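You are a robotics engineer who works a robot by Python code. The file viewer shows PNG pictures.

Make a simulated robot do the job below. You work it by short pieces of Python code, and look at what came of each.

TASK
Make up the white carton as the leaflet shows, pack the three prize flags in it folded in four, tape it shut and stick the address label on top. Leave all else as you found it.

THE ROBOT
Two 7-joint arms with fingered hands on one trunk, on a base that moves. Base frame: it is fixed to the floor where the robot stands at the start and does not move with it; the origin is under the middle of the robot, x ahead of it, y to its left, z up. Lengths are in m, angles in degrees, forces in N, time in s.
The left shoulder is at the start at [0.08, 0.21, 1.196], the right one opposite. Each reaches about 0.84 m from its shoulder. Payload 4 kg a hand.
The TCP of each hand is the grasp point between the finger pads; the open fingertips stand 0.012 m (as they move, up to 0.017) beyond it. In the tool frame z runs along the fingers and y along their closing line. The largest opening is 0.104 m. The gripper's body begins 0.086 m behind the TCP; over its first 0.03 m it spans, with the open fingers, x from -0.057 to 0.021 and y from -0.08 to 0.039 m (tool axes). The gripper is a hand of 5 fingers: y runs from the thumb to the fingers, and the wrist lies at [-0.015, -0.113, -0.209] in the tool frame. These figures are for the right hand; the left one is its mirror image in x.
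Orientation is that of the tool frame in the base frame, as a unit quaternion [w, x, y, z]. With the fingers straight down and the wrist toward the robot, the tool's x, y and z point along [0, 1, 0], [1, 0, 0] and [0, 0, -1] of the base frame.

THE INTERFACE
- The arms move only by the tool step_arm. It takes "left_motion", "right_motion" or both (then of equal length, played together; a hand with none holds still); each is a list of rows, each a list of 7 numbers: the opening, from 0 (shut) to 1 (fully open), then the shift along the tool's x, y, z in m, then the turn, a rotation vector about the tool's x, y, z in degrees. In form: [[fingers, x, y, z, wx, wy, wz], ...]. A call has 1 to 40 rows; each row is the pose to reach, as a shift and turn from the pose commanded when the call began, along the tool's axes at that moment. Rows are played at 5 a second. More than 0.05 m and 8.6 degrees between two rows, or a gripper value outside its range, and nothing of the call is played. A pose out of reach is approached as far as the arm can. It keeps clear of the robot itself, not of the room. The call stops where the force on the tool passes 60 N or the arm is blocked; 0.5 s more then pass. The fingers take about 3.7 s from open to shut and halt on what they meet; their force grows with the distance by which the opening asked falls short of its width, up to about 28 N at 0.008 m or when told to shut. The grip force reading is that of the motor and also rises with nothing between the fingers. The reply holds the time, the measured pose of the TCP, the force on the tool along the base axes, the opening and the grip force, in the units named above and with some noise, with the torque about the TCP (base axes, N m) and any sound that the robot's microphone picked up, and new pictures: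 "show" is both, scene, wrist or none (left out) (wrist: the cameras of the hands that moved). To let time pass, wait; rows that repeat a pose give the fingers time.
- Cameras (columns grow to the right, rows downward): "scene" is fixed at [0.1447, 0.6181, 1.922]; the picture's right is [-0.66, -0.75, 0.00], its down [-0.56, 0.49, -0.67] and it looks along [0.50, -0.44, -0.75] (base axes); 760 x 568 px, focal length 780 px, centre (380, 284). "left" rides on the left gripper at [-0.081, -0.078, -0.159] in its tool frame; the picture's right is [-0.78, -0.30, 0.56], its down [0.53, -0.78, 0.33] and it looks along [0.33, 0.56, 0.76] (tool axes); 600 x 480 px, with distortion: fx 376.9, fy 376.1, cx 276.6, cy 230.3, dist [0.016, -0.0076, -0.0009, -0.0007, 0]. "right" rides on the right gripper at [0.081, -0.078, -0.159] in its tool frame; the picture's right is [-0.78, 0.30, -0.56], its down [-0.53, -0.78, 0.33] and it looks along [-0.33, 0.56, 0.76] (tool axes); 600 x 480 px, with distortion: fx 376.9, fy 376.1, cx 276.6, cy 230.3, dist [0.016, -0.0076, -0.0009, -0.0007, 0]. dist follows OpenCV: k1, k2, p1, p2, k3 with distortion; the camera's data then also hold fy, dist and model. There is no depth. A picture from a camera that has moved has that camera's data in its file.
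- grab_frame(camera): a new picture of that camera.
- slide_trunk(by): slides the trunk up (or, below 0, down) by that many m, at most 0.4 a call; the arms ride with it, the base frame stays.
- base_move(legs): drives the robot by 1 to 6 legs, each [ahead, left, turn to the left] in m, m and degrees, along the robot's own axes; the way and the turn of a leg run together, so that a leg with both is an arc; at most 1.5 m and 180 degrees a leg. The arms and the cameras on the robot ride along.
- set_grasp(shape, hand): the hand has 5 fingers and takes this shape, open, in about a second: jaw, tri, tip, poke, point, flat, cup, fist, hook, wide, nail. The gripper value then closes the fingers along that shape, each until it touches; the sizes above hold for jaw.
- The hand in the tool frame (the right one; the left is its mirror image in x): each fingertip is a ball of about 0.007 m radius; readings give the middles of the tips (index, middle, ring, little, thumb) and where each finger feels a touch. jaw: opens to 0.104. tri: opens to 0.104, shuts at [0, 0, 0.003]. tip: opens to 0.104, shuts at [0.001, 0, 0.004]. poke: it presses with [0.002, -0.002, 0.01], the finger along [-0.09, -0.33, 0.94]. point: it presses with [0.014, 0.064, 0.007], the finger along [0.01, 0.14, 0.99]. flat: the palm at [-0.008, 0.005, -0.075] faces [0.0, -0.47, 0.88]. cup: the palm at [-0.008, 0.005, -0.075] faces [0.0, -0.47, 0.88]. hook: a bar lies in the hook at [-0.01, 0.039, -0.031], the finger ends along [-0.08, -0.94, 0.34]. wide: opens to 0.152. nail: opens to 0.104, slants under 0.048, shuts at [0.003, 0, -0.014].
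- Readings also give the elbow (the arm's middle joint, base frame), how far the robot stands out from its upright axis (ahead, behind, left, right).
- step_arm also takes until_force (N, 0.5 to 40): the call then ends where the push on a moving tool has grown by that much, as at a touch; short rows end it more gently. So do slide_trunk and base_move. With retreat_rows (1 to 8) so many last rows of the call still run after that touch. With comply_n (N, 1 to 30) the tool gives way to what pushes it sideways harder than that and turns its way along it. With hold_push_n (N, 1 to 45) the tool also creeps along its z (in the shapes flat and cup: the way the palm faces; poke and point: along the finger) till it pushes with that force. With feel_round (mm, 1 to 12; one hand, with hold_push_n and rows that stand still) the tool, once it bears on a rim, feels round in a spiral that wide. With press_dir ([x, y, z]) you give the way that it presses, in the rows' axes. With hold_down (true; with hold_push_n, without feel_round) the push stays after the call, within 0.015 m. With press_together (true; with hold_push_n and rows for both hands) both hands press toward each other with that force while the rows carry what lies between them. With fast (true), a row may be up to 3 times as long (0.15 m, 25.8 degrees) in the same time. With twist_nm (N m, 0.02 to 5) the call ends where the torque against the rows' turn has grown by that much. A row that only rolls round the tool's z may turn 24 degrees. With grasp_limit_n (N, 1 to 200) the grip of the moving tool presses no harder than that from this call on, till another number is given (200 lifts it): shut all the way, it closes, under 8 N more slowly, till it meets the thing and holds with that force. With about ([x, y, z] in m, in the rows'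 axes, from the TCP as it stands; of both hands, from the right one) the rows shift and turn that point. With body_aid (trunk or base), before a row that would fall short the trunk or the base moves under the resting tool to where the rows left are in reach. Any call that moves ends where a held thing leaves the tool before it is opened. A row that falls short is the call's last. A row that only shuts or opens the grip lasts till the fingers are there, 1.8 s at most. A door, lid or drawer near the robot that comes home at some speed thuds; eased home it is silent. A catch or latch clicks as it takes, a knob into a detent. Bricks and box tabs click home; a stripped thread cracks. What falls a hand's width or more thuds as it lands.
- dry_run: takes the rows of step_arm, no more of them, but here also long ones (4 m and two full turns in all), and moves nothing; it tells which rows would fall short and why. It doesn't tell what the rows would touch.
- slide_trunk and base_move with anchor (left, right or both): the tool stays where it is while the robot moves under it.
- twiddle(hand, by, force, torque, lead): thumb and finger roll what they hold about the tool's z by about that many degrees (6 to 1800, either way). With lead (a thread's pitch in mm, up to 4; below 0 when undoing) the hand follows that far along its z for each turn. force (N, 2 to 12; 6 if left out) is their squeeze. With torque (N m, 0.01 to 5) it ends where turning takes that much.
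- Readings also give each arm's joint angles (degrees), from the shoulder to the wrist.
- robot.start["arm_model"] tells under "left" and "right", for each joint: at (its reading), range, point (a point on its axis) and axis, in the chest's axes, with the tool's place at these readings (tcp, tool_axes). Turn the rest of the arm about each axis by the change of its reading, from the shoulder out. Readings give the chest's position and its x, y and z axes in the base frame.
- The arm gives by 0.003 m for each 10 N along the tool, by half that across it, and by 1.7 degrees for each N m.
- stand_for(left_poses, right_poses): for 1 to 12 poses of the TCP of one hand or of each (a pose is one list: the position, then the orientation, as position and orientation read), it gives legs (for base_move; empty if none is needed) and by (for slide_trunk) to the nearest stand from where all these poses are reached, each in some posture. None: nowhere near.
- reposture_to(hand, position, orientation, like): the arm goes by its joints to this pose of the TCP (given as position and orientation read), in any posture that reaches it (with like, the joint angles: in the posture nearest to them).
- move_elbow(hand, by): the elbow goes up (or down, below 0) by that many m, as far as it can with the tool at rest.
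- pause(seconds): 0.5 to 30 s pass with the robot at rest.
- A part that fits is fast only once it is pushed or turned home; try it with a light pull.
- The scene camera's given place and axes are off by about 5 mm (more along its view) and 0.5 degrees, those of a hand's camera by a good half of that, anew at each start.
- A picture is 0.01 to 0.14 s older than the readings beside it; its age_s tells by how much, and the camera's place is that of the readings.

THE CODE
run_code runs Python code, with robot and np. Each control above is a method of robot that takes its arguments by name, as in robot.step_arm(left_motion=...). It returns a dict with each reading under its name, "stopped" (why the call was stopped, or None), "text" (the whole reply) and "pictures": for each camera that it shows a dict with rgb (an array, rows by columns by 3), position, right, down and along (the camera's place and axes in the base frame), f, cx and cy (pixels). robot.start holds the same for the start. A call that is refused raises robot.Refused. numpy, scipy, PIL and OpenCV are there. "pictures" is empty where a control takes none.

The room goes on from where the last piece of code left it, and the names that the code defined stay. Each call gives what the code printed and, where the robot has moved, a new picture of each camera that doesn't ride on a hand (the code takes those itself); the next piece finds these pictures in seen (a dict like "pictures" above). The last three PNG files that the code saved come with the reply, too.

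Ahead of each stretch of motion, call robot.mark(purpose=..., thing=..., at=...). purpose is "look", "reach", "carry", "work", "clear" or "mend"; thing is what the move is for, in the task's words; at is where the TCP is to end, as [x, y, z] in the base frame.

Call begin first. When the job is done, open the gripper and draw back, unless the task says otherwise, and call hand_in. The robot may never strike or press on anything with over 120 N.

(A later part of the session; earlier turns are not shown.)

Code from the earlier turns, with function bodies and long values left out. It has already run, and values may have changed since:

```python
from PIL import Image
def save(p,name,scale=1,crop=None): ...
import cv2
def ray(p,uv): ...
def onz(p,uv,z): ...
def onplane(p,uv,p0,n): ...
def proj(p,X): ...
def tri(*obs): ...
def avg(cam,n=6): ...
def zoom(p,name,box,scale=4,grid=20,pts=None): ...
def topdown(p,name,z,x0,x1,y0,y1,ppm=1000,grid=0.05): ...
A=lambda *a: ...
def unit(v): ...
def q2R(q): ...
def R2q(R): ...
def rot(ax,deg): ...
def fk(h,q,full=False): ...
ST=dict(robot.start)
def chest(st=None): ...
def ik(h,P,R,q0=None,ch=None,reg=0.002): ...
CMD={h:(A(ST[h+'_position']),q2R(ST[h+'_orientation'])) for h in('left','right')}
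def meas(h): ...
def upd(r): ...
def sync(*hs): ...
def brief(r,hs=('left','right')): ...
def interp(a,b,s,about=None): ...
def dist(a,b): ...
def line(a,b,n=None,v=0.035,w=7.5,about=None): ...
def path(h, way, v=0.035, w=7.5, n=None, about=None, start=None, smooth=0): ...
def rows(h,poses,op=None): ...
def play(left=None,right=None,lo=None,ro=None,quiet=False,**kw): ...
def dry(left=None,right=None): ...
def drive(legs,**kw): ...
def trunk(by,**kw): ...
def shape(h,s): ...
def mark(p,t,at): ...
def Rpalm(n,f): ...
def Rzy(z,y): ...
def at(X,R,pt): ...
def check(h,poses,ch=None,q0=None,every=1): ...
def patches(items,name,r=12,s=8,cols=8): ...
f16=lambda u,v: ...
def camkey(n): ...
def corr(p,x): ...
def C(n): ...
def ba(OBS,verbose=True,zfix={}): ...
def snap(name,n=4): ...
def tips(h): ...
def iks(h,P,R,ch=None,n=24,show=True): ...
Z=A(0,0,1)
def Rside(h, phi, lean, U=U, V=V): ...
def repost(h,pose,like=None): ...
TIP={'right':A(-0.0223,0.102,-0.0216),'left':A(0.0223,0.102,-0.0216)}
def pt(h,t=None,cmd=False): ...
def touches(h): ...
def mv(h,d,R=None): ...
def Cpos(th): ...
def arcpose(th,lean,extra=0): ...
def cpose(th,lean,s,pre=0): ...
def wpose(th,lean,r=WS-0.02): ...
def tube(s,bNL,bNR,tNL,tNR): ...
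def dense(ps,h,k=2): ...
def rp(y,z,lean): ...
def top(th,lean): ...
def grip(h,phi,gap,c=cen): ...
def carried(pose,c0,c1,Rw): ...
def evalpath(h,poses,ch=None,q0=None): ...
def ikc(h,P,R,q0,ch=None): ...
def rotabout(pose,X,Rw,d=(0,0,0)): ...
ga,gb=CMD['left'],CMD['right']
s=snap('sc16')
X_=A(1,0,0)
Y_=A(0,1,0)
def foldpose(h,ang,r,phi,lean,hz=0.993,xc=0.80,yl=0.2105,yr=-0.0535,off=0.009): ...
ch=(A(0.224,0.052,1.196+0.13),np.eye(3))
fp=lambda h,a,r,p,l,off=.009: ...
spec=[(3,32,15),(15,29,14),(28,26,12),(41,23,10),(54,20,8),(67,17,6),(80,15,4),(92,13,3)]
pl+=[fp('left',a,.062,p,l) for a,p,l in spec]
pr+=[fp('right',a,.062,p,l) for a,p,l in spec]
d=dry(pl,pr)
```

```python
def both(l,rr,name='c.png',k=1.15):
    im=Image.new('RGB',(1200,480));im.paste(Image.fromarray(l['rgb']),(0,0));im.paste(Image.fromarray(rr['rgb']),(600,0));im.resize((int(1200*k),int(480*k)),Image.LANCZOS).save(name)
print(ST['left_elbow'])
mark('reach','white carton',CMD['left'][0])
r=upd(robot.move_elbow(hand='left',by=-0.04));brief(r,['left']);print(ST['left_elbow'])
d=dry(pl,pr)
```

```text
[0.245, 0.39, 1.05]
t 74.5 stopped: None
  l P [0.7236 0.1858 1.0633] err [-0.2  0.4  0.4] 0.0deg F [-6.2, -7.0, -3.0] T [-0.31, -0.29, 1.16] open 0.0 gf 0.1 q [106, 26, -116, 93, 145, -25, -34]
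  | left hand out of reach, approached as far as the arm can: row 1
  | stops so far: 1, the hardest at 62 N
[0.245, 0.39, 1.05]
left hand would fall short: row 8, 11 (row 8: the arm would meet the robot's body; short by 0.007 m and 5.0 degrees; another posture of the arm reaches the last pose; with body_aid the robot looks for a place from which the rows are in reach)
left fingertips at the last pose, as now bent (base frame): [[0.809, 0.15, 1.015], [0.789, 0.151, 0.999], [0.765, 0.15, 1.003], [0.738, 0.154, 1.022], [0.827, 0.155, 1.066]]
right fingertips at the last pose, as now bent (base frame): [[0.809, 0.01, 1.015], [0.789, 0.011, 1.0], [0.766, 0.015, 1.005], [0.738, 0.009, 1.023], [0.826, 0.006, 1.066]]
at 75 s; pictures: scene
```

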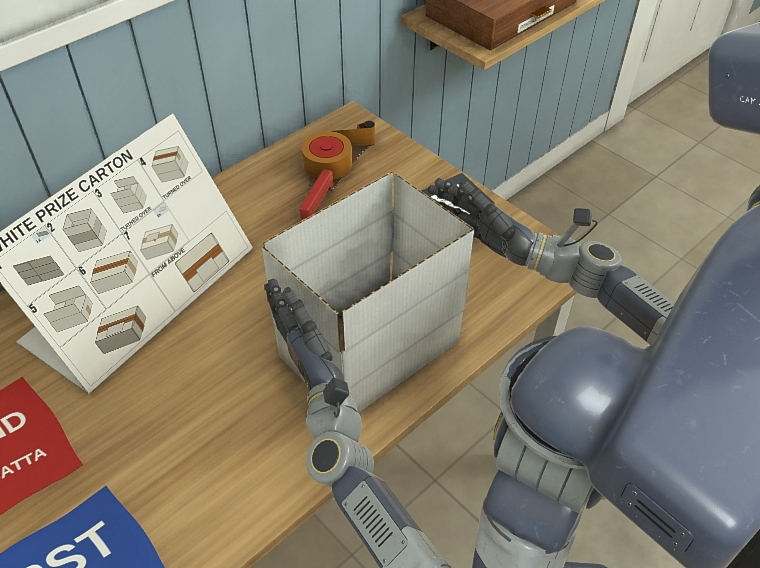

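```python
HANDPTS={'right':np.array([[0.012,0.094,-0.021],[-0.011,0.106,-0.019],[-0.033,0.097,-0.024],[-0.055,0.075,-0.036],[0.05,0.057,-0.046],[0.025,0.004,-0.068],[-0.05,0.0,-0.08],[0.081,-0.078,-0.159],[-0.015,-0.113,-0.209]])}
HANDPTS['left']=HANDPTS['right']*A(-1,1,1)
def jointpath(h,q1,n=10,pts=None):
    q0=A(ST[h+'_joint angles']);c,Rc=chest();out=[]
    for s_ in np.linspace(0,1,n+1):
        p,r=fk(h,q0+(A(q1)-q0)*s_);out.append((c+Rc@p)+(HANDPTS[h] if pts is None else pts)@(Rc@r).T)
    return np.array(out)
tgt=fp('left',0,.062,35,15,.03)
for q,el,m in iks('left',*tgt,show=False):
    jp=jointpath('left',q)
    print(q.round(0),el.round(2),'margin %.0f'%m,'min y',jp[:,:,1].min(0).round(3)[[1,3,4,5]],'max y %.2f'%jp[:,1,1].max(),'z',jp[:,1,2].min().round(2),jp[:,1,2].max().round(2),'x',jp[:,1,0].max().round(2))
```

```text
[ -35.   70.   86.  103.  -19. -115.   37.] [0.52 0.09 1.21] margin 0 min y [0.229 0.244 0.221 0.252] max y 0.41 z 1.06 1.41 x 0.9
[ -35.   70.   86.  103.  161.  115. -143.] [0.52 0.09 1.21] margin 0 min y [0.242 0.244 0.252 0.252] max y 0.66 z 1.06 1.46 x 0.88
[ -21.   41.   52.  103.   21. -115.   71.] [0.47 0.18 1.08] margin 0 min y [0.166 0.199 0.181 0.215] max y 0.25 z 1.06 1.23 x 0.87
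[ -12.   35.   38.  103.   31. -111.   79.] [0.46 0.22 1.06] margin 4 min y [0.157 0.184 0.174 0.208] max y 0.24 z 1.06 1.2 x 0.85
[   0.   32.   22.  103. -141.  107.  -94.] [0.44 0.26 1.05] margin 8 min y [0.104 0.118 0.173 0.208] max y 0.35 z 1.06 1.44 x 0.86
[  10.   30.    9.  103.   44. -103.   90.] [0.43 0.28 1.05] margin 12 min y [0.146 0.171 0.173 0.204] max y 0.24 z 1.06 1.17 x 0.82
[  18.   30.   -0.  103. -132.  100.  -88.] [0.43 0.3  1.04] margin 15 min y [0.097 0.113 0.166 0.204] max y 0.35 z 1.06 1.4 x 0.86
[ 29.  30. -14. 103.  53. -96.  96.] [0.42 0.33 1.05] margin 19 min y [0.147 0.169 0.178 0.208] max y 0.24 z 1.06 1.14 x 0.81
[  34.   31.  -20.  103. -125.   94.  -82.] [0.41 0.35 1.05] margin 21 min y [0.096 0.112 0.166 0.205] max y 0.34 z 1.06 1.37 x 0.86
[  48.   36.  -40.  103. -118.   86.  -78.] [0.4  0.39 1.06] margin 29 min y [0.1   0.115 0.17  0.21 ] max y 0.34 z 1.06 1.34 x 0.85
[ 67.  57. -73. 103.  80. -63. 111.] [0.38 0.5  1.15] margin 40 min y [0.194 0.207 0.225 0.247] max y 0.24 z 1.04 1.07 x 0.81
[  68.   90. -101.  103.  -70.   30.  -74.] [0.39 0.55 1.32] margin 34 min y [0.193 0.186 0.228 0.247] max y 0.27 z 1.03 1.1 x 0.82
at 75 s; pictures: none, as the robot has not moved
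```

```python
for off in(0.08,0.10,0.12):
  tgt=fp('left',0,.075,45,15,off)
  for q0 in([67,57,-73,103,80,-63,111],[75,45,-70,103,90,-55,90]):
    q,e,a,el=ik('left',*tgt,q0);jp=jointpath('left',q)
    print(off,q.round(0),el.round(2),'min y',jp[:,:,1].min(0).round(3)[[0,1,2,3,4,5]],'z',jp[:,1,2].min().round(2),jp[:,1,2].max().round(2))
```

```text
0.08 [ 79.  50. -74. 107.  81. -60.  98.] [0.33 0.49 1.12] min y [0.228 0.224 0.225 0.232 0.252 0.252] z 1.06 1.08
0.08 [ 79.  50. -74. 107.  80. -60.  98.] [0.33 0.49 1.12] min y [0.227 0.223 0.225 0.231 0.252 0.252] z 1.06 1.08
0.1 [ 80.  50. -72. 104.  84. -62.  94.] [0.32 0.49 1.12] min y [0.238 0.235 0.236 0.242 0.252 0.252] z 1.06 1.08
0.1 [ 80.  51. -73. 104.  84. -61.  94.] [0.32 0.49 1.12] min y [0.239 0.235 0.236 0.242 0.252 0.252] z 1.06 1.08
0.12 [ 81.  51. -70. 102.  86. -64.  90.] [0.32 0.49 1.12] min y [0.242 0.245 0.245 0.247 0.252 0.252] z 1.06 1.08
0.12 [ 82.  51. -71. 102.  87. -63.  90.] [0.32 0.49 1.12] min y [0.242 0.245 0.245 0.247 0.252 0.252] z 1.06 1.08
at 75 s; pictures: none, as the robot has not moved
```

```python
tgt=fp('left',0,.075,45,15,0.10)
mark('reach','white carton',tgt[0])
repost('left',tgt,[80,50,-72,104,84,-62,94])
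pl=line(CMD['left'],fp('left',0,.062,35,15,.018),9,about=TIP['left']);pr=line(CMD['right'],fp('right',0,.062,35,15,.018),9,about=TIP['right'])
pl+=[fp('left',a,.062,p,l) for a,p,l in spec];pr+=[fp('right',a,.062,p,l) for a,p,l in spec]
d=dry(pl,pr)
if 'every row' in d['text']:
    mark('work','white carton',pr[-1][0])
    r=play(pl,pr)
    print(touches('left'),touches('right'),ST['left_elbow'],ST['right_elbow'])
    l=snap('L17');rr=snap('R17');both(l,rr)
```

```text
t 77.5 stopped: None
  l P [0.7364 0.2665 1.1549] err [ 0.1  0.5 -0.2] 0.2deg F [-3.4, -4.8, -2.7] T [0.09, -0.75, 0.54] open 0.0 gf 0.1 q [84, 75, -93, 104, 105, -36, 91]
  | stops so far: 1, the hardest at 62 N
every row is in reach
left fingertips at the last pose, as now bent (base frame): [[0.809, 0.15, 1.014], [0.789, 0.15, 0.998], [0.765, 0.15, 1.003], [0.738, 0.154, 1.021], [0.827, 0.155, 1.066]]
right fingertips at the last pose, as now bent (base frame): [[0.809, 0.01, 1.015], [0.789, 0.011, 1.0], [0.766, 0.015, 1.004], [0.738, 0.009, 1.023], [0.826, 0.006, 1.066]]
t 81.4 stopped: None
  l P [0.7815 0.0871 1.0875] err [ 0.7 -0.1  1.4] 0.6deg F [-0.9, -3.1, 1.1] T [0.63, -0.6, 0.26] open 0.0 gf 0.1 q [36, 91, -100, 83, 105, -51, 129]
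  r P [0.7813 0.0716 1.0896] err [ 0.5 -1.2  3.5] 0.5deg F [-2.0, -5.3, 7.0] T [-0.14, -0.24, 0.14] open 0.0 gf 0.0 q [3, 46, -25, 81, 40, -98, 120]
  | left_touch: [-, [0.0162, 0.1127, -0.0161], -, -, -]
  | right_touch: [-, [-0.0136, 0.113, -0.0174], -, -, -]
  | left joints allow a turn about the tool's z of: [360.0, -100.0]
  | right joints allow a turn about the tool's z of: [90.0, -240.0]
  | stops so far: 1, the hardest at 62 N
[None, [0.7867, 0.1502, 0.9915], None, None, None] [None, [0.7885, 0.0075, 0.9942], None, None, None] [0.53, 0.455, 1.328] [0.505, -0.182, 1.095]
at 81 s; pictures: scene, c.png
```

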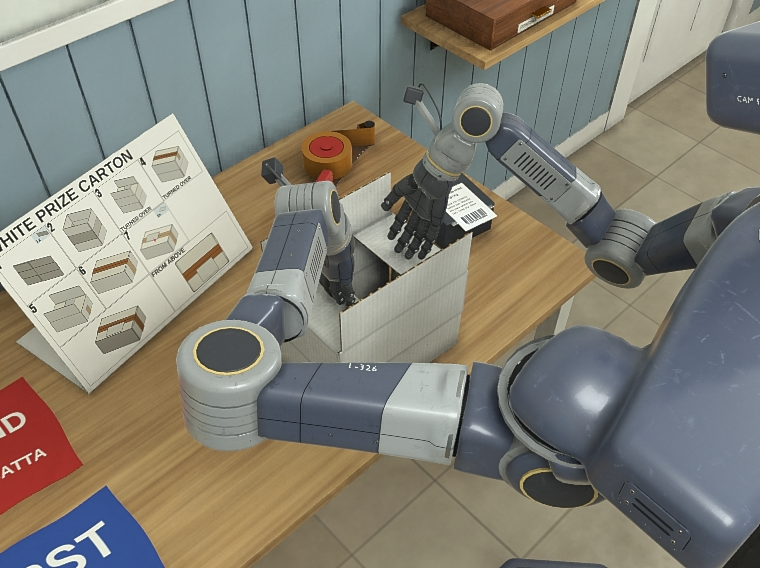

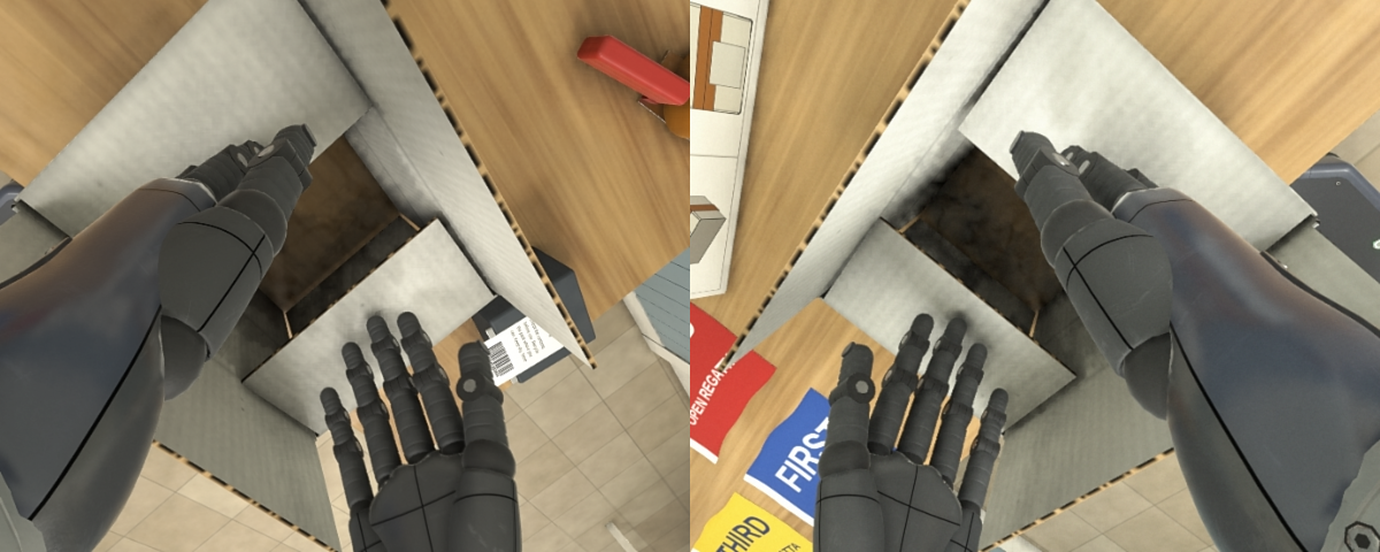

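```python
spec2=[(100,12,3),(108,12,3),(116,11,3),(123,11,3),(130,11,3)]
pl=[fp('left',a,.062,p,l) for a,p,l in spec2];pr=[fp('right',a,.062,p,l) for a,p,l in spec2]
mark('work','white carton',pr[-1][0])
r=play(pl,pr,until_force=8)
print(touches('left'),touches('right'))
l=snap('L18');rr=snap('R18');both(l,rr)
```

```text
t 83.7 stopped: None
  l P [0.7835 0.0952 1.0479] err [-0.1 -0.9  1.8] 0.3deg F [-1.0, -6.0, 2.8] T [0.89, -0.42, 0.24] open 0.0 gf 0.1 q [36, 86, -102, 79, 104, -51, 124]
  r P [0.7836 0.065  1.0497] err [-0.   1.1  3.6] 0.3deg F [-1.1, -3.2, 7.4] T [-0.2, 0.13, 0.41] open 0.0 gf 0.1 q [4, 43, -25, 77, 40, -94, 116]
  | left_touch: [-, [0.0158, 0.1149, -0.0183], -, -, -]
  | right_touch: [-, [-0.0163, 0.113, -0.0173], -, -, -]
  | left joints allow a turn about the tool's z of: [200.0, -100.0]
  | right joints allow a turn about the tool's z of: [100.0, -210.0]
  | stops so far: 1, the hardest at 62 N
[None, [0.7853, 0.1607, 0.9505], None, None, None] [None, [0.7856, 0.0017, 0.9532], None, None, None]
at 84 s; pictures: scene, c.png
```

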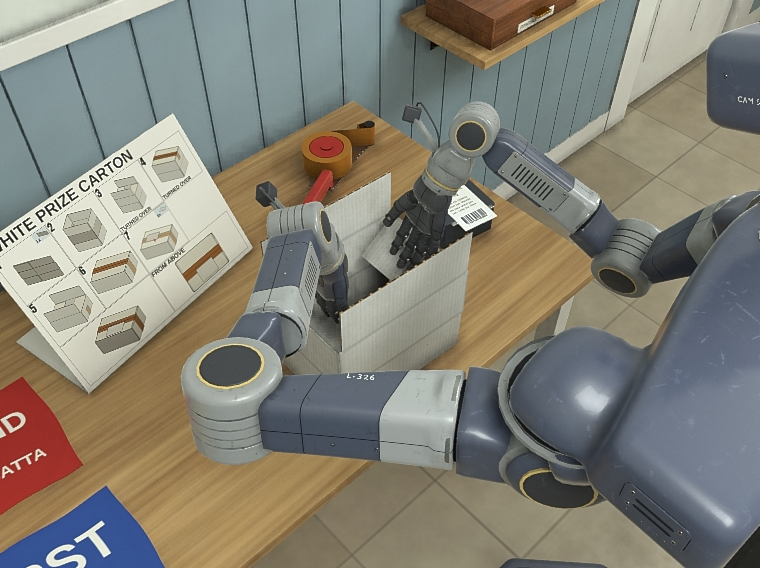

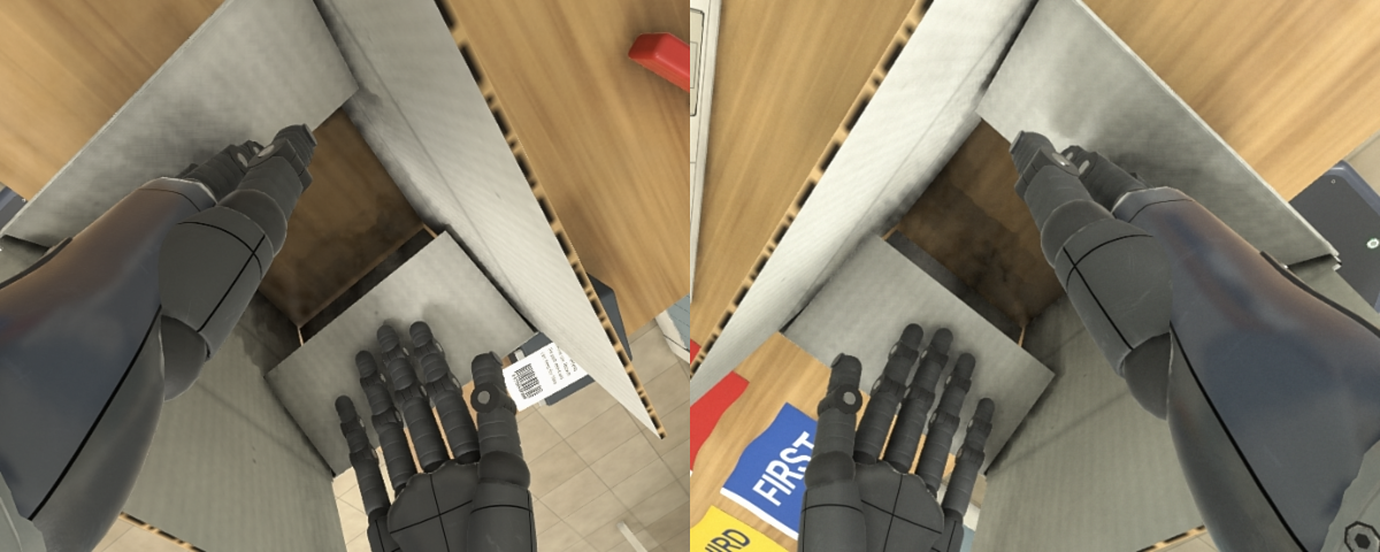

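```python
r=upd(robot.pause(seconds=4));print(r.get('left_mean force'),r.get('right_mean force'),r['left_ft_force'],r['right_ft_force'])
spec3=[(116,11,3),(102,12,3),(88,13,3),(74,15,4),(60,17,6)]
pl=[fp('left',a,.062,p,l) for a,p,l in spec3];pr=[fp('right',a,.062,p,l) for a,p,l in spec3]
mark('clear','white carton',pr[-1][0])
r=play(pl,pr)
print(touches('left'),touches('right'))
l=snap('L19');rr=snap('R19');both(l,rr)
```

```text
[-1.12, -6.15, 2.13] [-1.25, -2.5, 6.55] [-1.5, -6.6, 1.8] [-1.2, -1.6, 5.7]
t 89.3 stopped: None
  l P [0.7754 0.1048 1.1208] err [ 0.4 -0.  -0.5] 0.3deg F [-0.6, -4.4, -0.8] T [0.36, -0.32, 0.14] open 0.0 gf 0.0 q [43, 92, -97, 89, 105, -49, 127]
  r P [0.7753 0.0549 1.1224] err [ 0.3 -0.3  1.1] 0.2deg F [-2.0, -4.7, 2.2] T [0.16, -0.06, 0.11] open 0.0 gf 0.0 q [6, 45, -23, 88, 42, -99, 119]
  | left joints allow a turn about the tool's z of: [360.0, -100.0]
  | right joints allow a turn about the tool's z of: [80.0, -250.0]
  | stops so far: 1, the hardest at 62 N
None None
at 89 s; pictures: scene, c.png
```

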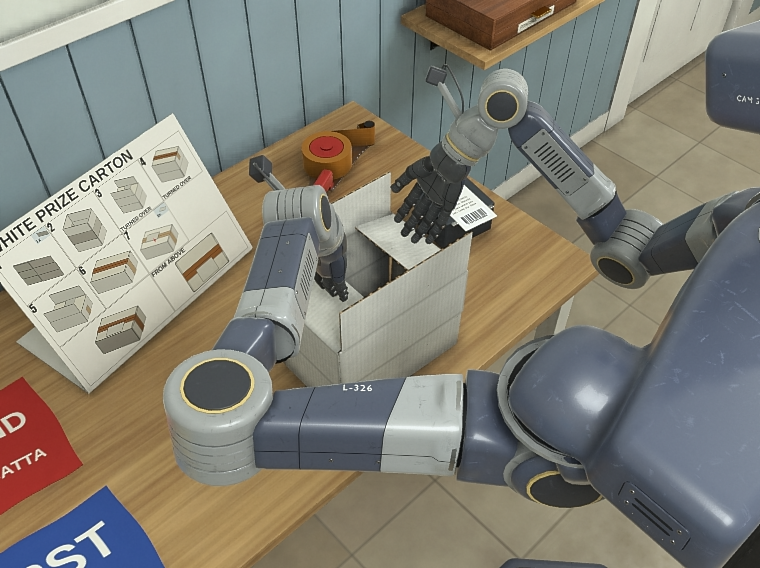

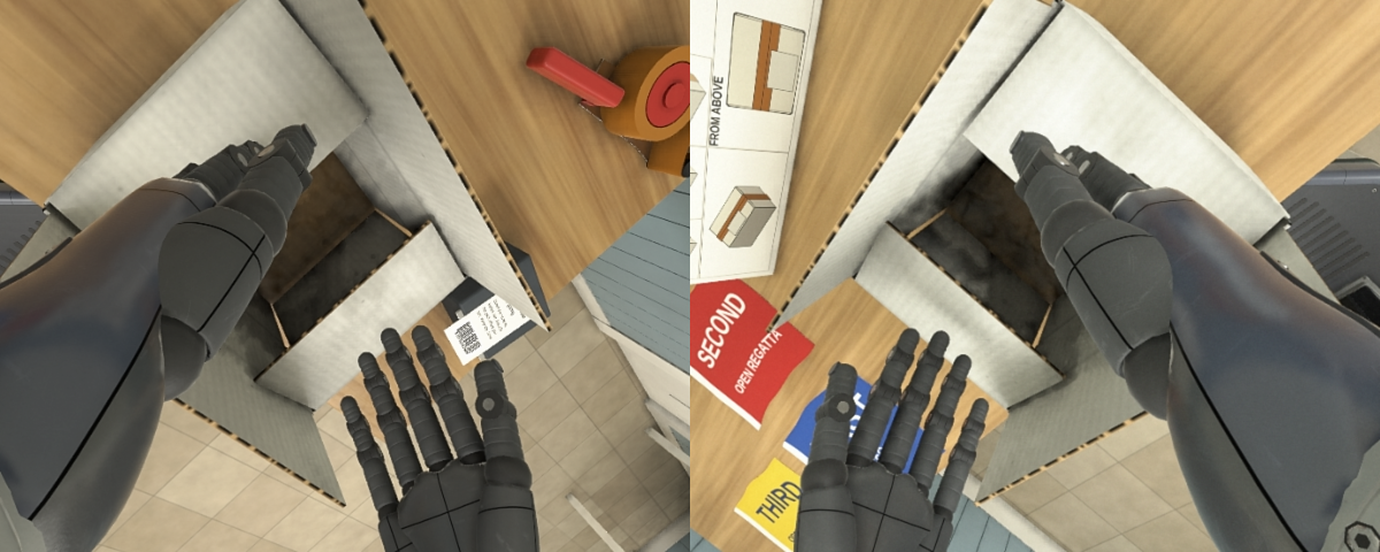

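```python
fl=lambda u,v:(u/1.15-.07,v/1.15-.07);fr=lambda u,v:((u-690)/1.15-.07,v/1.15-.07)
print('Lflap',tri((l,fl(367,119)),(rr,fr(888,222))))
print('Rflap',tri((l,fl(432,222)),(rr,fr(961,131))))
s=snap('sc19')
print('Rflap',tri((l,fl(432,222)),(s,(355.5,229))))
print('far major R',tri((l,fl(549,330)),(s,(391,172.5))))
print('near major R',tri((l,fl(344,506)),(s,(470.5,233))))
print('near major L',tri((rr,fr(978,503)),(s,(341,313))))
topdown(rr,'a.png',0.803,0.55,1.3,0.4,1.5,900)
```

```text
Lflap (array([0.8743, 0.1254, 1.0131]), [0.0006, 0.0006])
Rflap (array([0.8694, 0.0366, 1.015 ]), [0.0006, 0.0006])
Rflap (array([0.8707, 0.0312, 1.0035]), [0.0023, 0.0023])
far major R (array([ 0.8749, -0.0492,  1.0778]), [0.0013, 0.0013])
near major R (array([ 0.6879, -0.0454,  1.0808]), [0.0018, 0.0018])
near major L (array([0.6951, 0.2053, 1.0807]), [0.0006, 0.0006])
at 89 s; pictures: a.png
```

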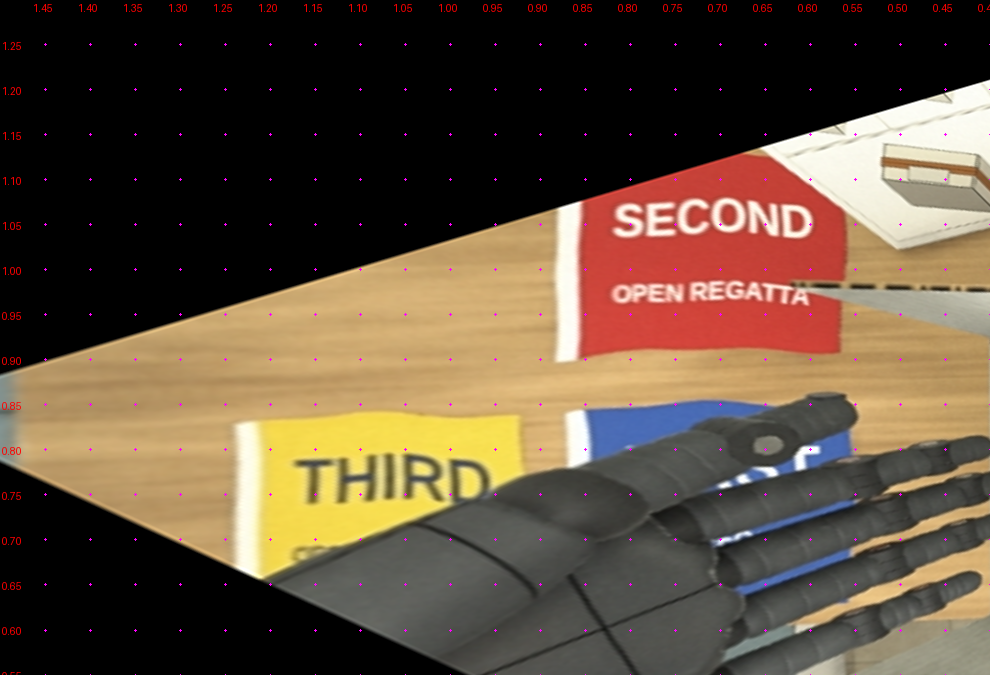

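```python
spec4=[(75,15,4),(92,13,3),(109,12,2),(124,11,0)]
pl=[fp('left',a,.062,p,l) for a,p,l in spec4];pr=[fp('right',a,.062,p,l) for a,p,l in spec4]
mark('work','white carton',pr[-1][0])
r=play(pl,pr,quiet=True)
spec4=[(132,10,-1),(139,10,-2),(146,10,-3),(152,10,-4)]
pl=[fp('left',a,.064,p,l) for a,p,l in spec4];pr=[fp('right',a,.064,p,l) for a,p,l in spec4]
r=play(pl,pr,until_force=6)
print(touches('left'),touches('right'))
l=snap('L20');rr=snap('R20');both(l,rr)
```

```text
t 92.5 stopped: None
  l P [0.7852 0.1008 1.0185] err [ 0.1 -0.6  0.1] 0.3deg F [-0.7, -6.6, 2.4] T [0.69, -0.46, 0.29] open 0.0 gf 0.0 q [32, 87, -106, 77, 101, -52, 127]
  r P [0.7851 0.0595 1.0193] err [0.  0.9 0.9] 0.3deg F [-0.7, -2.1, 5.1] T [0.13, -0.06, 0.43] open 0.0 gf 0.1 q [4, 44, -29, 74, 36, -94, 117]
  | left_touch: [-, [0.0157, 0.1128, -0.0185], -, -, -]
  | right_touch: [-, [-0.0152, 0.1138, -0.0199], -, -, -]
  | left joints allow a turn about the tool's z of: [200.0, -90.0]
  | right joints allow a turn about the tool's z of: [90.0, -200.0]
  | stops so far: 1, the hardest at 62 N
[None, [0.7856, 0.176, 0.931], None, None, None] [None, [0.7859, -0.0176, 0.9319], None, None, None]
at 93 s; pictures: scene, c.png
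```

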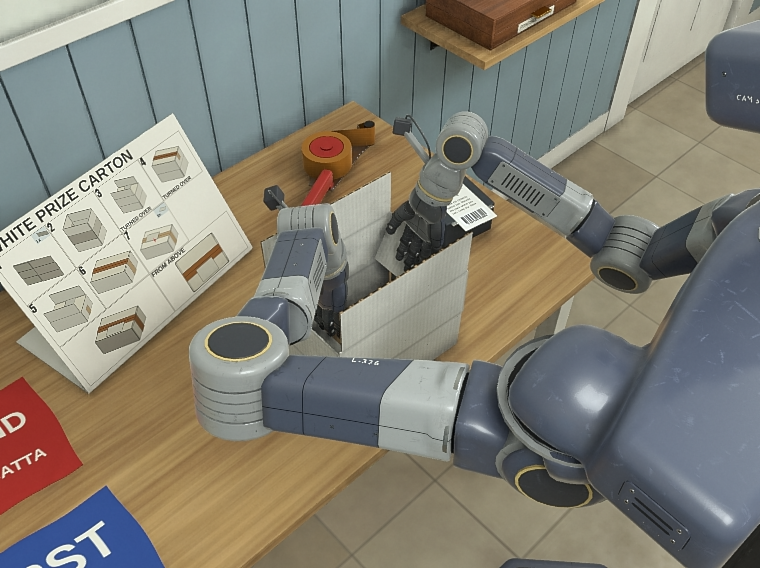

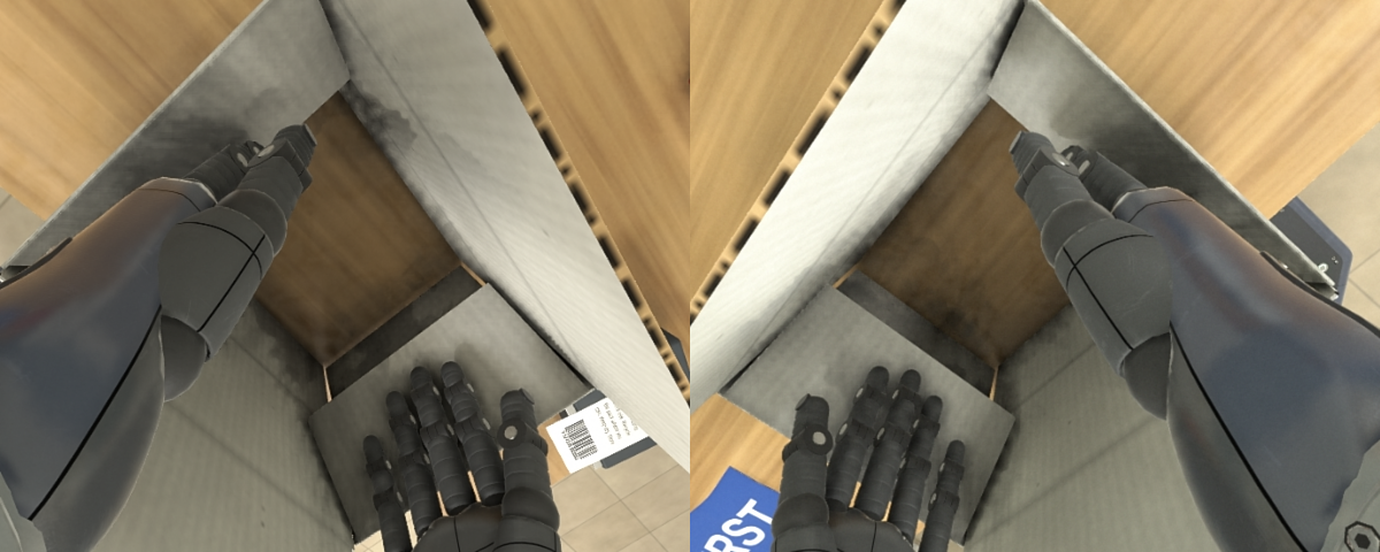

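```python
r=upd(robot.pause(seconds=1.5))
spec3=[(138,10,-2),(122,11,0),(104,12,2),(86,13,3)]
pl=[fp('left',a,.062,p,l) for a,p,l in spec3];pr=[fp('right',a,.062,p,l) for a,p,l in spec3]
tl=at([0.80,0.30,1.07],Rside('left',35,15,X_,Y_),TIP['left'])
pl+=path('left',[at([0.777,0.17,1.05],Rside('left',16,5,X_,Y_),TIP['left']),tl],start=pl[-1],n=7,smooth=1,about=TIP['left'])
pr+=path('right',[at([0.777,0.0,1.08],Rside('right',16,3,X_,Y_),TIP['right']),at([0.77,0.0,1.15],Rside('right',35,3,X_,Y_),TIP['right'])],start=pr[-1],n=7,smooth=1,about=TIP['right'])
mark('clear','white carton',pr[-1][0])
r=play(pl,pr)
l=snap('L21');rr=snap('R21');both(l,rr)
```

```text
t 97.5 stopped: None
  l P [0.772  0.2558 1.1634] err [-0.4  0.3  0.5] 0.3deg F [-1.9, -5.3, -1.5] T [0.45, -0.55, 0.4] open 0.0 gf 0.0 q [72, 80, -88, 94, 111, -46, 96]
  r P [0.7417 0.0626 1.2326] err [-0.7 -0.2  1. ] 0.2deg F [-2.1, -5.1, 2.8] T [0.06, 0.1, 0.25] open 0.0 gf 0.0 q [5, 52, -25, 106, 37, -104, 127]
  | left joints allow a turn about the tool's z of: [180.0, -110.0]
  | right joints allow a turn about the tool's z of: [50.0, -100.0]
  | stops so far: 1, the hardest at 62 N
at 97 s; pictures: scene, c.png
```

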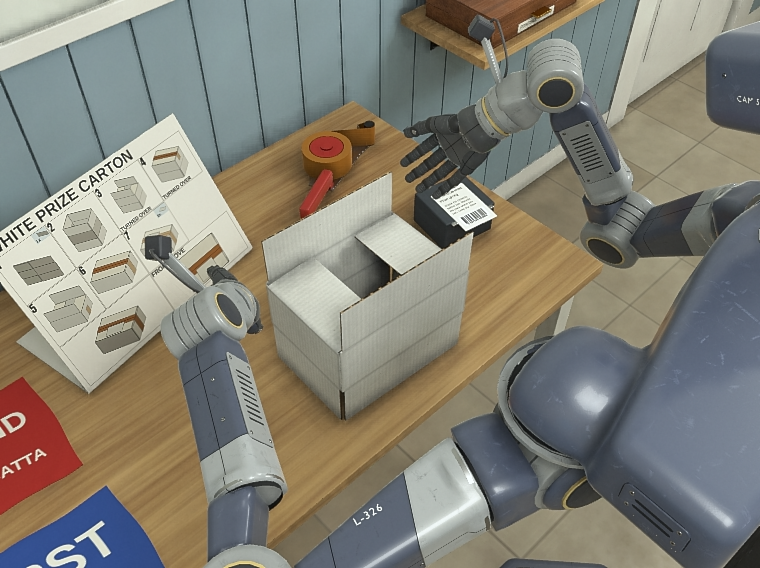

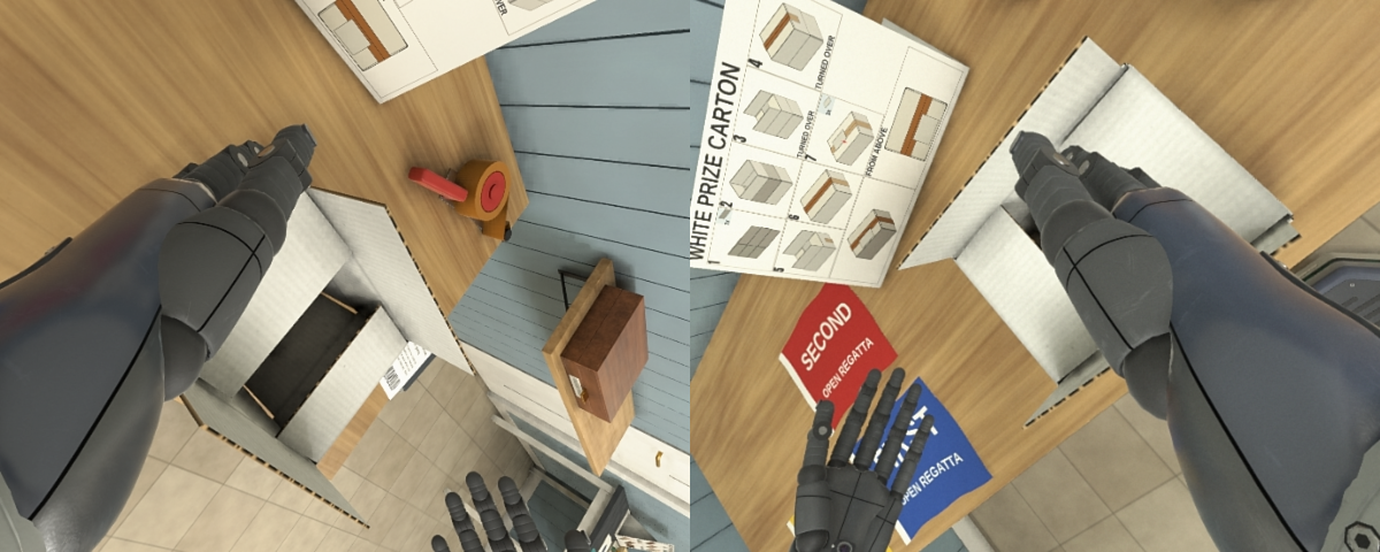

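```python
s=snap('sc21');rr=snap('R21',10)
print('Rflap far',tri((l,fl(381,306)),(s,(355.5,234.5))))
print('Lflap far',tri((l,fl(353,256)),(s,(315,256))))
print('near major L',tri((rr,fr(1026,426)),(s,(341,313)),(l,fl(203,426))))
print('near major R',tri((l,fl(368,527)),(s,(471.5,232.5))))
print('far major R',tri((rr,fr(1087,36)),(s,(391,172.5))))
print('far major L',tri((rr,fr(898,269)),(s,(262.5,242)),(l,fl(386,206))))
src=np.float32([fr(969,70),fr(882,288),fr(660,266),fr(762,-28)]);dst=np.float32([[1350,950],[50,950],[50,50],[1350,50]])
Hh=cv2.getPerspectiveTransform(src,dst)
Image.fromarray(cv2.warpPerspective(rr['rgb'],Hh,(1400,1000),flags=cv2.INTER_CUBIC)).save('b.png')
```

```text
Rflap far (array([0.8684, 0.035 , 0.9918]), [0.0001, 0.0001])
Lflap far (array([0.8759, 0.1155, 0.9907]), [0.0009, 0.0009])
near major L (array([0.6951, 0.2039, 1.0801]), [0.0005, 0.0007, 0.0008])
near major R (array([ 0.687 , -0.0459,  1.0809]), [0.0008, 0.0008])
far major R (array([ 0.8732, -0.0463,  1.0797]), [0.0013, 0.0013])
far major L (array([0.8804, 0.2066, 1.0817]), [0.0004, 0.0018, 0.002])
at 97 s; pictures: b.png
```

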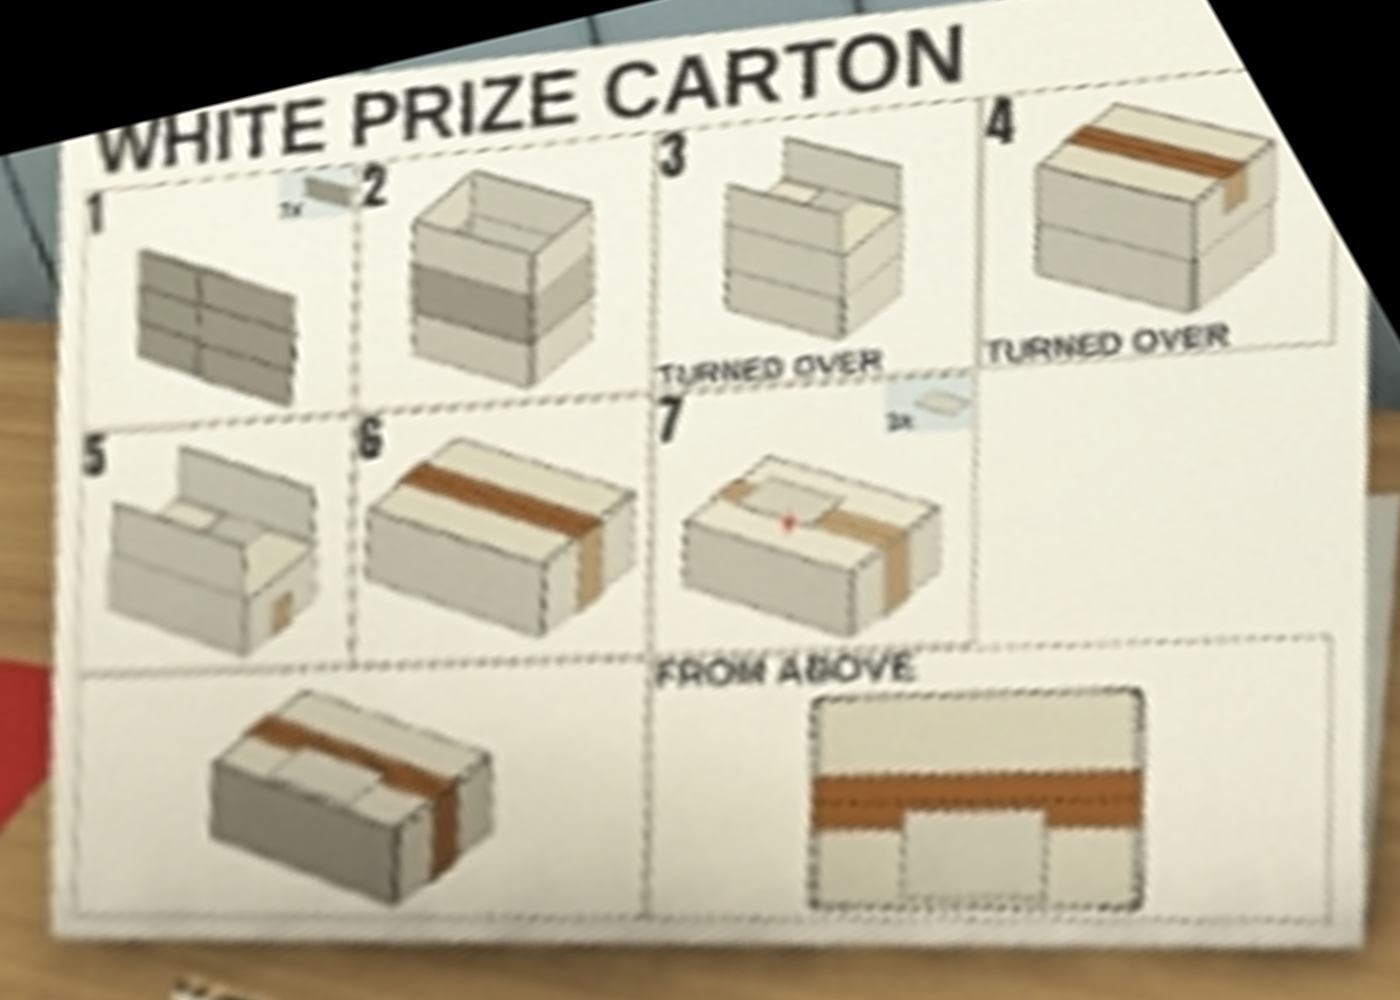

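```python
mark('reach','white carton',[0.691,0.079,1.055])
shape('right','jaw')
def Rdown(yaw): return Rzy([0,0,-1],rot(Z,yaw)@X_)
Rg=Rdown(-1.8)
pr=path('right',[(A(0.693,0.085,1.125),Rg),(A(0.6912,0.085,1.057),Rg)],v=0.022,w=8,smooth=.8)
ops=np.linspace(0.8,0.35,len(pr))
c0=A(0.784,0.0795,0);c1=A(0.82,0.09,0.002)
turn=[carried(pr[-1],c0,c0+(c1-c0)*e,rot(Z,91.8*e)) for e in np.linspace(0,1,17)[1:]]
d=dry(None,pr+turn)
if 'every row' in d['text']:
    r=play(None,pr,ro=ops)
    r=play(None,[pr[-1]],ro=0.0,grasp_limit_n=15)
    print(touches('right'))
```

```text
right jaw [[0.0076, 0.0614, 0.0022], [-0.0114, 0.0596, 0.0041], [-0.0277, 0.0663, -0.0016], [-0.0448, 0.0602, -0.0208], [0.0085, -0.0503, 0.004]] None
every row is in reach
right fingertips at the last pose, as now bent (base frame): [[0.811, 0.056, 1.058], [0.828, 0.056, 1.056], [0.845, 0.06, 1.061], [0.862, 0.056, 1.081], [0.811, -0.058, 1.057]]
t 102.1 stopped: None
  r P [0.6906 0.0852 1.058 ] err [-0.6  0.2  1. ] 0.2deg F [0.3, 0.1, 2.2] T [-0.23, 0.34, 0.16] open 0.0368 gf 0.1 q [6, 59, -72, 98, 23, -101, 73]
  | right joints allow a turn about the tool's z of: [110.0, -220.0]
  | stops so far: 1, the hardest at 62 N
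t 104.2 stopped: None
  r P [0.6906 0.085  1.0582] err [-0.6  0.   1.2] 0.2deg F [1.0, 0.0, 1.9] T [-0.26, 0.39, 0.14] open 0.0 gf 14.9 q [6, 59, -72, 98, 23, -101, 73]
  | left_mean force: [-1.94, -4.52, -1.54]
  | right_mean force: [0.64, 0.17, 2.25]
  | right_touch: [[0.0084, -0.002, 0.0041], [-0.0115, -0.0026, 0.0026], [-0.0268, -0.0035, 0.0005], -, [0.0013, -0.0049, 0.0035]]
  | right joints allow a turn about the tool's z of: [110.0, -220.0]
  | stops so far: 1, the hardest at 62 N
[[0.6888, 0.0935, 1.0541], [0.6877, 0.0736, 1.0556], [0.6863, 0.0583, 1.0577], None, [0.6857, 0.0864, 1.0547]]
at 104 s; pictures: scene
```

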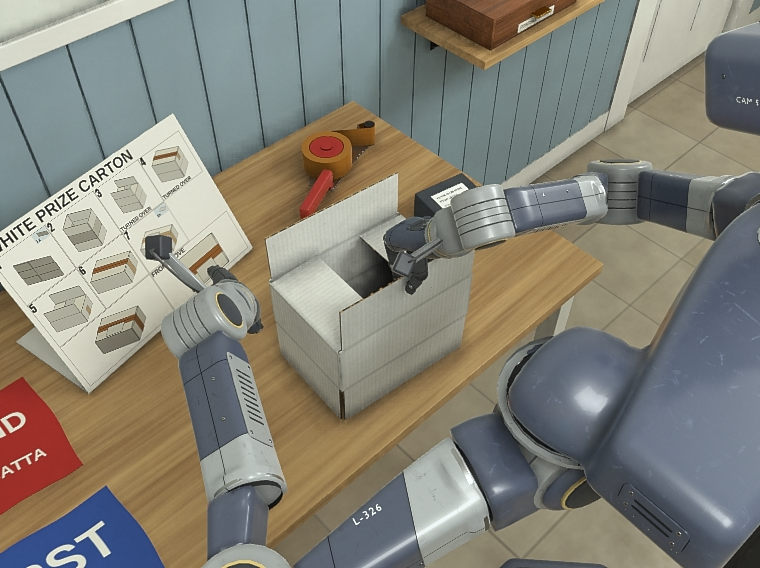

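```python
turn=[carried(CMD['right'],c0,c0+(c1-c0)*e,rot(Z,91.8*e)) for e in [0.5*s_+0.5*(3*s_**2-2*s_**3) for s_ in np.linspace(0,1,17)[1:]]]
mark('carry','white carton',turn[-1][0])
r=play(None,turn)
print(touches('right'))
s=snap('sc22');zoom(s,'a.png',(200,130,550,450),3)
```

```text
t 108.0 stopped: None
  r P [ 0.8174 -0.0028  1.0599] err [-0.   0.1  0.9] 0.1deg F [-2.1, -0.2, 0.3] T [-0.15, -0.27, -0.14] open 0.0 gf 15.0 q [16, 72, -62, 48, 91, -81, -65]
  | right_touch: [[0.0091, -0.0019, 0.004], [-0.0096, -0.0023, 0.003], [-0.0272, -0.0024, 0.0], [-0.0411, -0.0047, -0.012], [0.0027, -0.0064, 0.0031]]
  | right joints allow a turn about the tool's z of: [190.0, -30.0]
  | stops so far: 1, the hardest at 62 N
[[0.8083, -0.0047, 1.0559], [0.827, -0.0051, 1.0569], [0.8446, -0.0053, 1.0599], [0.8585, -0.0076, 1.0719], [0.8147, -0.0092, 1.0568]]
at 108 s; pictures: scene, a.png
```

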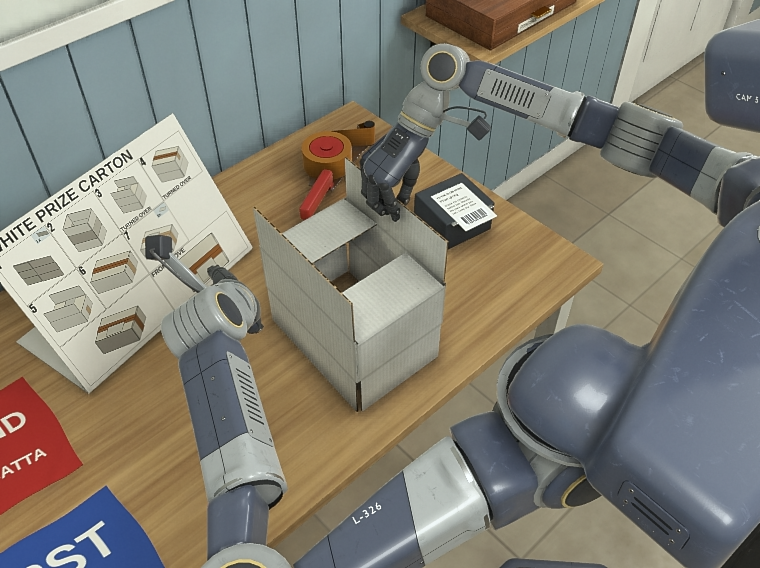

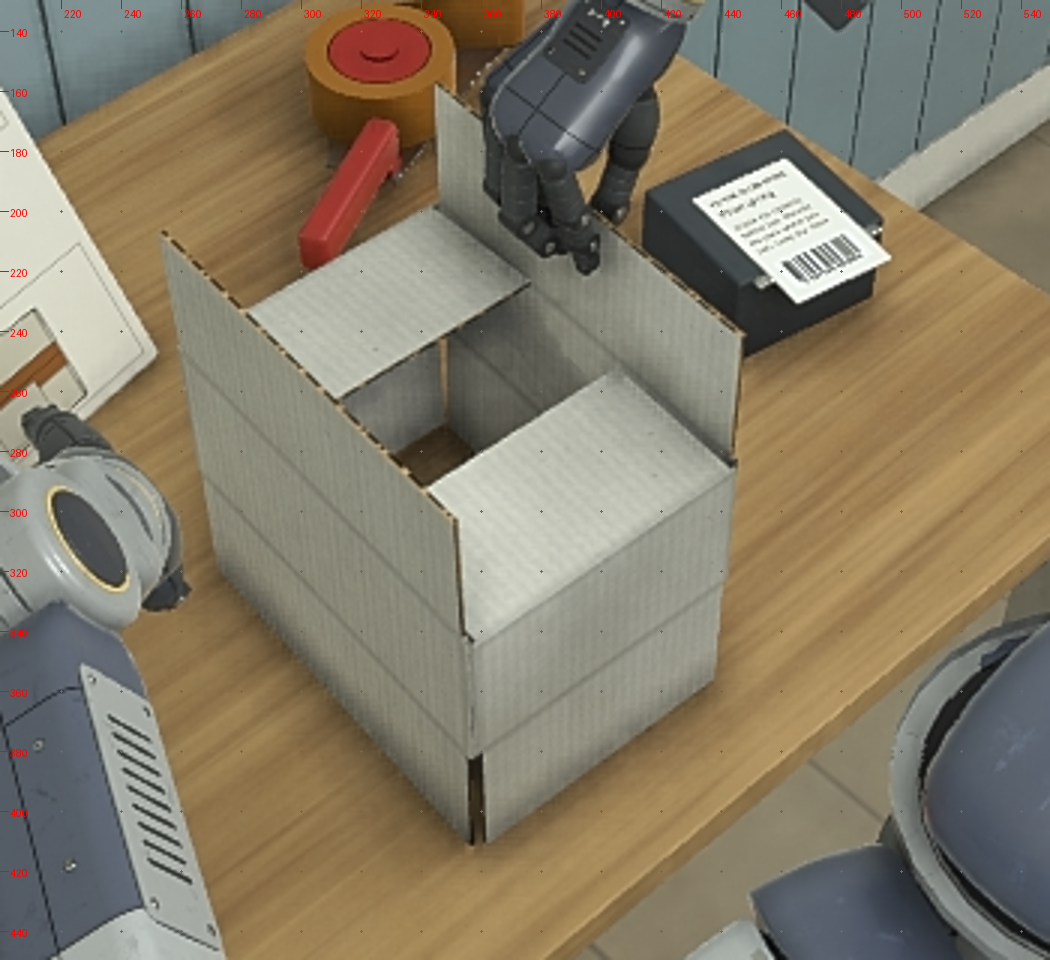

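```python
for n,uv,z in[('Lfar',(254.5,206.5),1.082),('Lnear',(351.5,302),1.082),('Rfar',(345,157.5),1.082),('Rnear',(446.5,241),1.082),('hNL',(356.5,343),.993),('hNR',(444.5,285),.993),('hFR',(345,198.5),.993),('bNL',(358.5,411),.8),('bNR',(437.5,357),.8),('bFL',(271.5,319),.8)]:
    print(n,onz(s,uv,z))
mark('clear','white carton',CMD['right'][0]+A(0,-.03,.045))
r=play(None,[mv('right',[0,0,-.002])],ro=0.25)
def Rpush(t): return rot(X_,t)@Rdown(90)
a=(CMD['right'][0]+A(0,0,.042),Rdown(90));b=(A(0.815,-0.04,1.095),Rpush(15));c=(A(0.815,-0.04,1.06),Rpush(30))
pr=path('right',[a,b,c],v=0.018,smooth=.6)
ops=[0.25]*2+list(np.linspace(0.25,0.1,len(pr)-2))
fm=lambda a,r,p,l,off=.009: foldpose('left',a,r,p,l,xc=0.82,yl=0.184,off=off)
pl=line(CMD['left'],fm(0,.062,35,20,.03),len(pr),about=TIP['left'])
r=play(pl,pr,ro=ops)
s=snap('sc23');zoom(s,'a.png',(200,130,550,450),3)
print(tips('right'))
```

```text
Lfar [0.9497 0.1711 1.082 ]
Lnear [0.6993 0.1819 1.082 ]
Rfar [ 0.9488 -0.0121  1.082 ]
Rnear [ 0.6975 -0.0028  1.082 ]
hNL [0.6923 0.181  0.993 ]
hNR [0.6886 0.0021 0.993 ]
hFR [ 0.948  -0.0078  0.993 ]
bNL [0.6954 0.179  0.8   ]
bNR [0.6886 0.0019 0.8   ]
bFL [0.9516 0.1722 0.8   ]
t 108.6 stopped: None
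  r P [ 0.8168 -0.0027  1.0586] err [-0.6  0.2  1.6] 0.3deg F [-0.6, 1.6, 1.3] T [-0.33, -0.13, 0.03] open 0.0 gf 0.2 q [16, 72, -62, 48, 91, -81, -64]
  | right_touch: [[0.0088, -0.0029, 0.0041], -, -, -, [0.0013, -0.0071, 0.0046]]
  | right joints allow a turn about the tool's z of: [190.0, -30.0]
  | stops so far: 1, the hardest at 62 N
t 111.2 stopped: None
  l P [0.7932 0.1779 1.1516] err [0.8 0.1 0.2] 0.3deg F [-3.3, -4.0, -2.3] T [0.18, -0.61, 0.5] open 0.0 gf 0.1 q [62, 78, -92, 94, 106, -36, 105]
  r P [ 0.8152 -0.0412  1.0608] err [ 0.2 -1.2  0.8] 0.2deg F [0.4, -1.3, 1.0] T [-0.25, 0.0, 0.16] open 0.0113 gf 0.1 q [25, 61, -48, 41, 108, -86, -86]
  | left joints allow a turn about the tool's z of: [40.0, -120.0]
  | right joints allow a turn about the tool's z of: [230.0, -30.0]
  | stops so far: 1, the hardest at 62 N
[[ 0.8097 -0.0291  1.0632]
 [ 0.8254 -0.0275  1.0638]
 [ 0.8424 -0.0298  1.0669]
 [ 0.8578 -0.0346  1.079 ]
 [ 0.8148 -0.0506  1.052 ]]
at 111 s; pictures: scene, a.png
```

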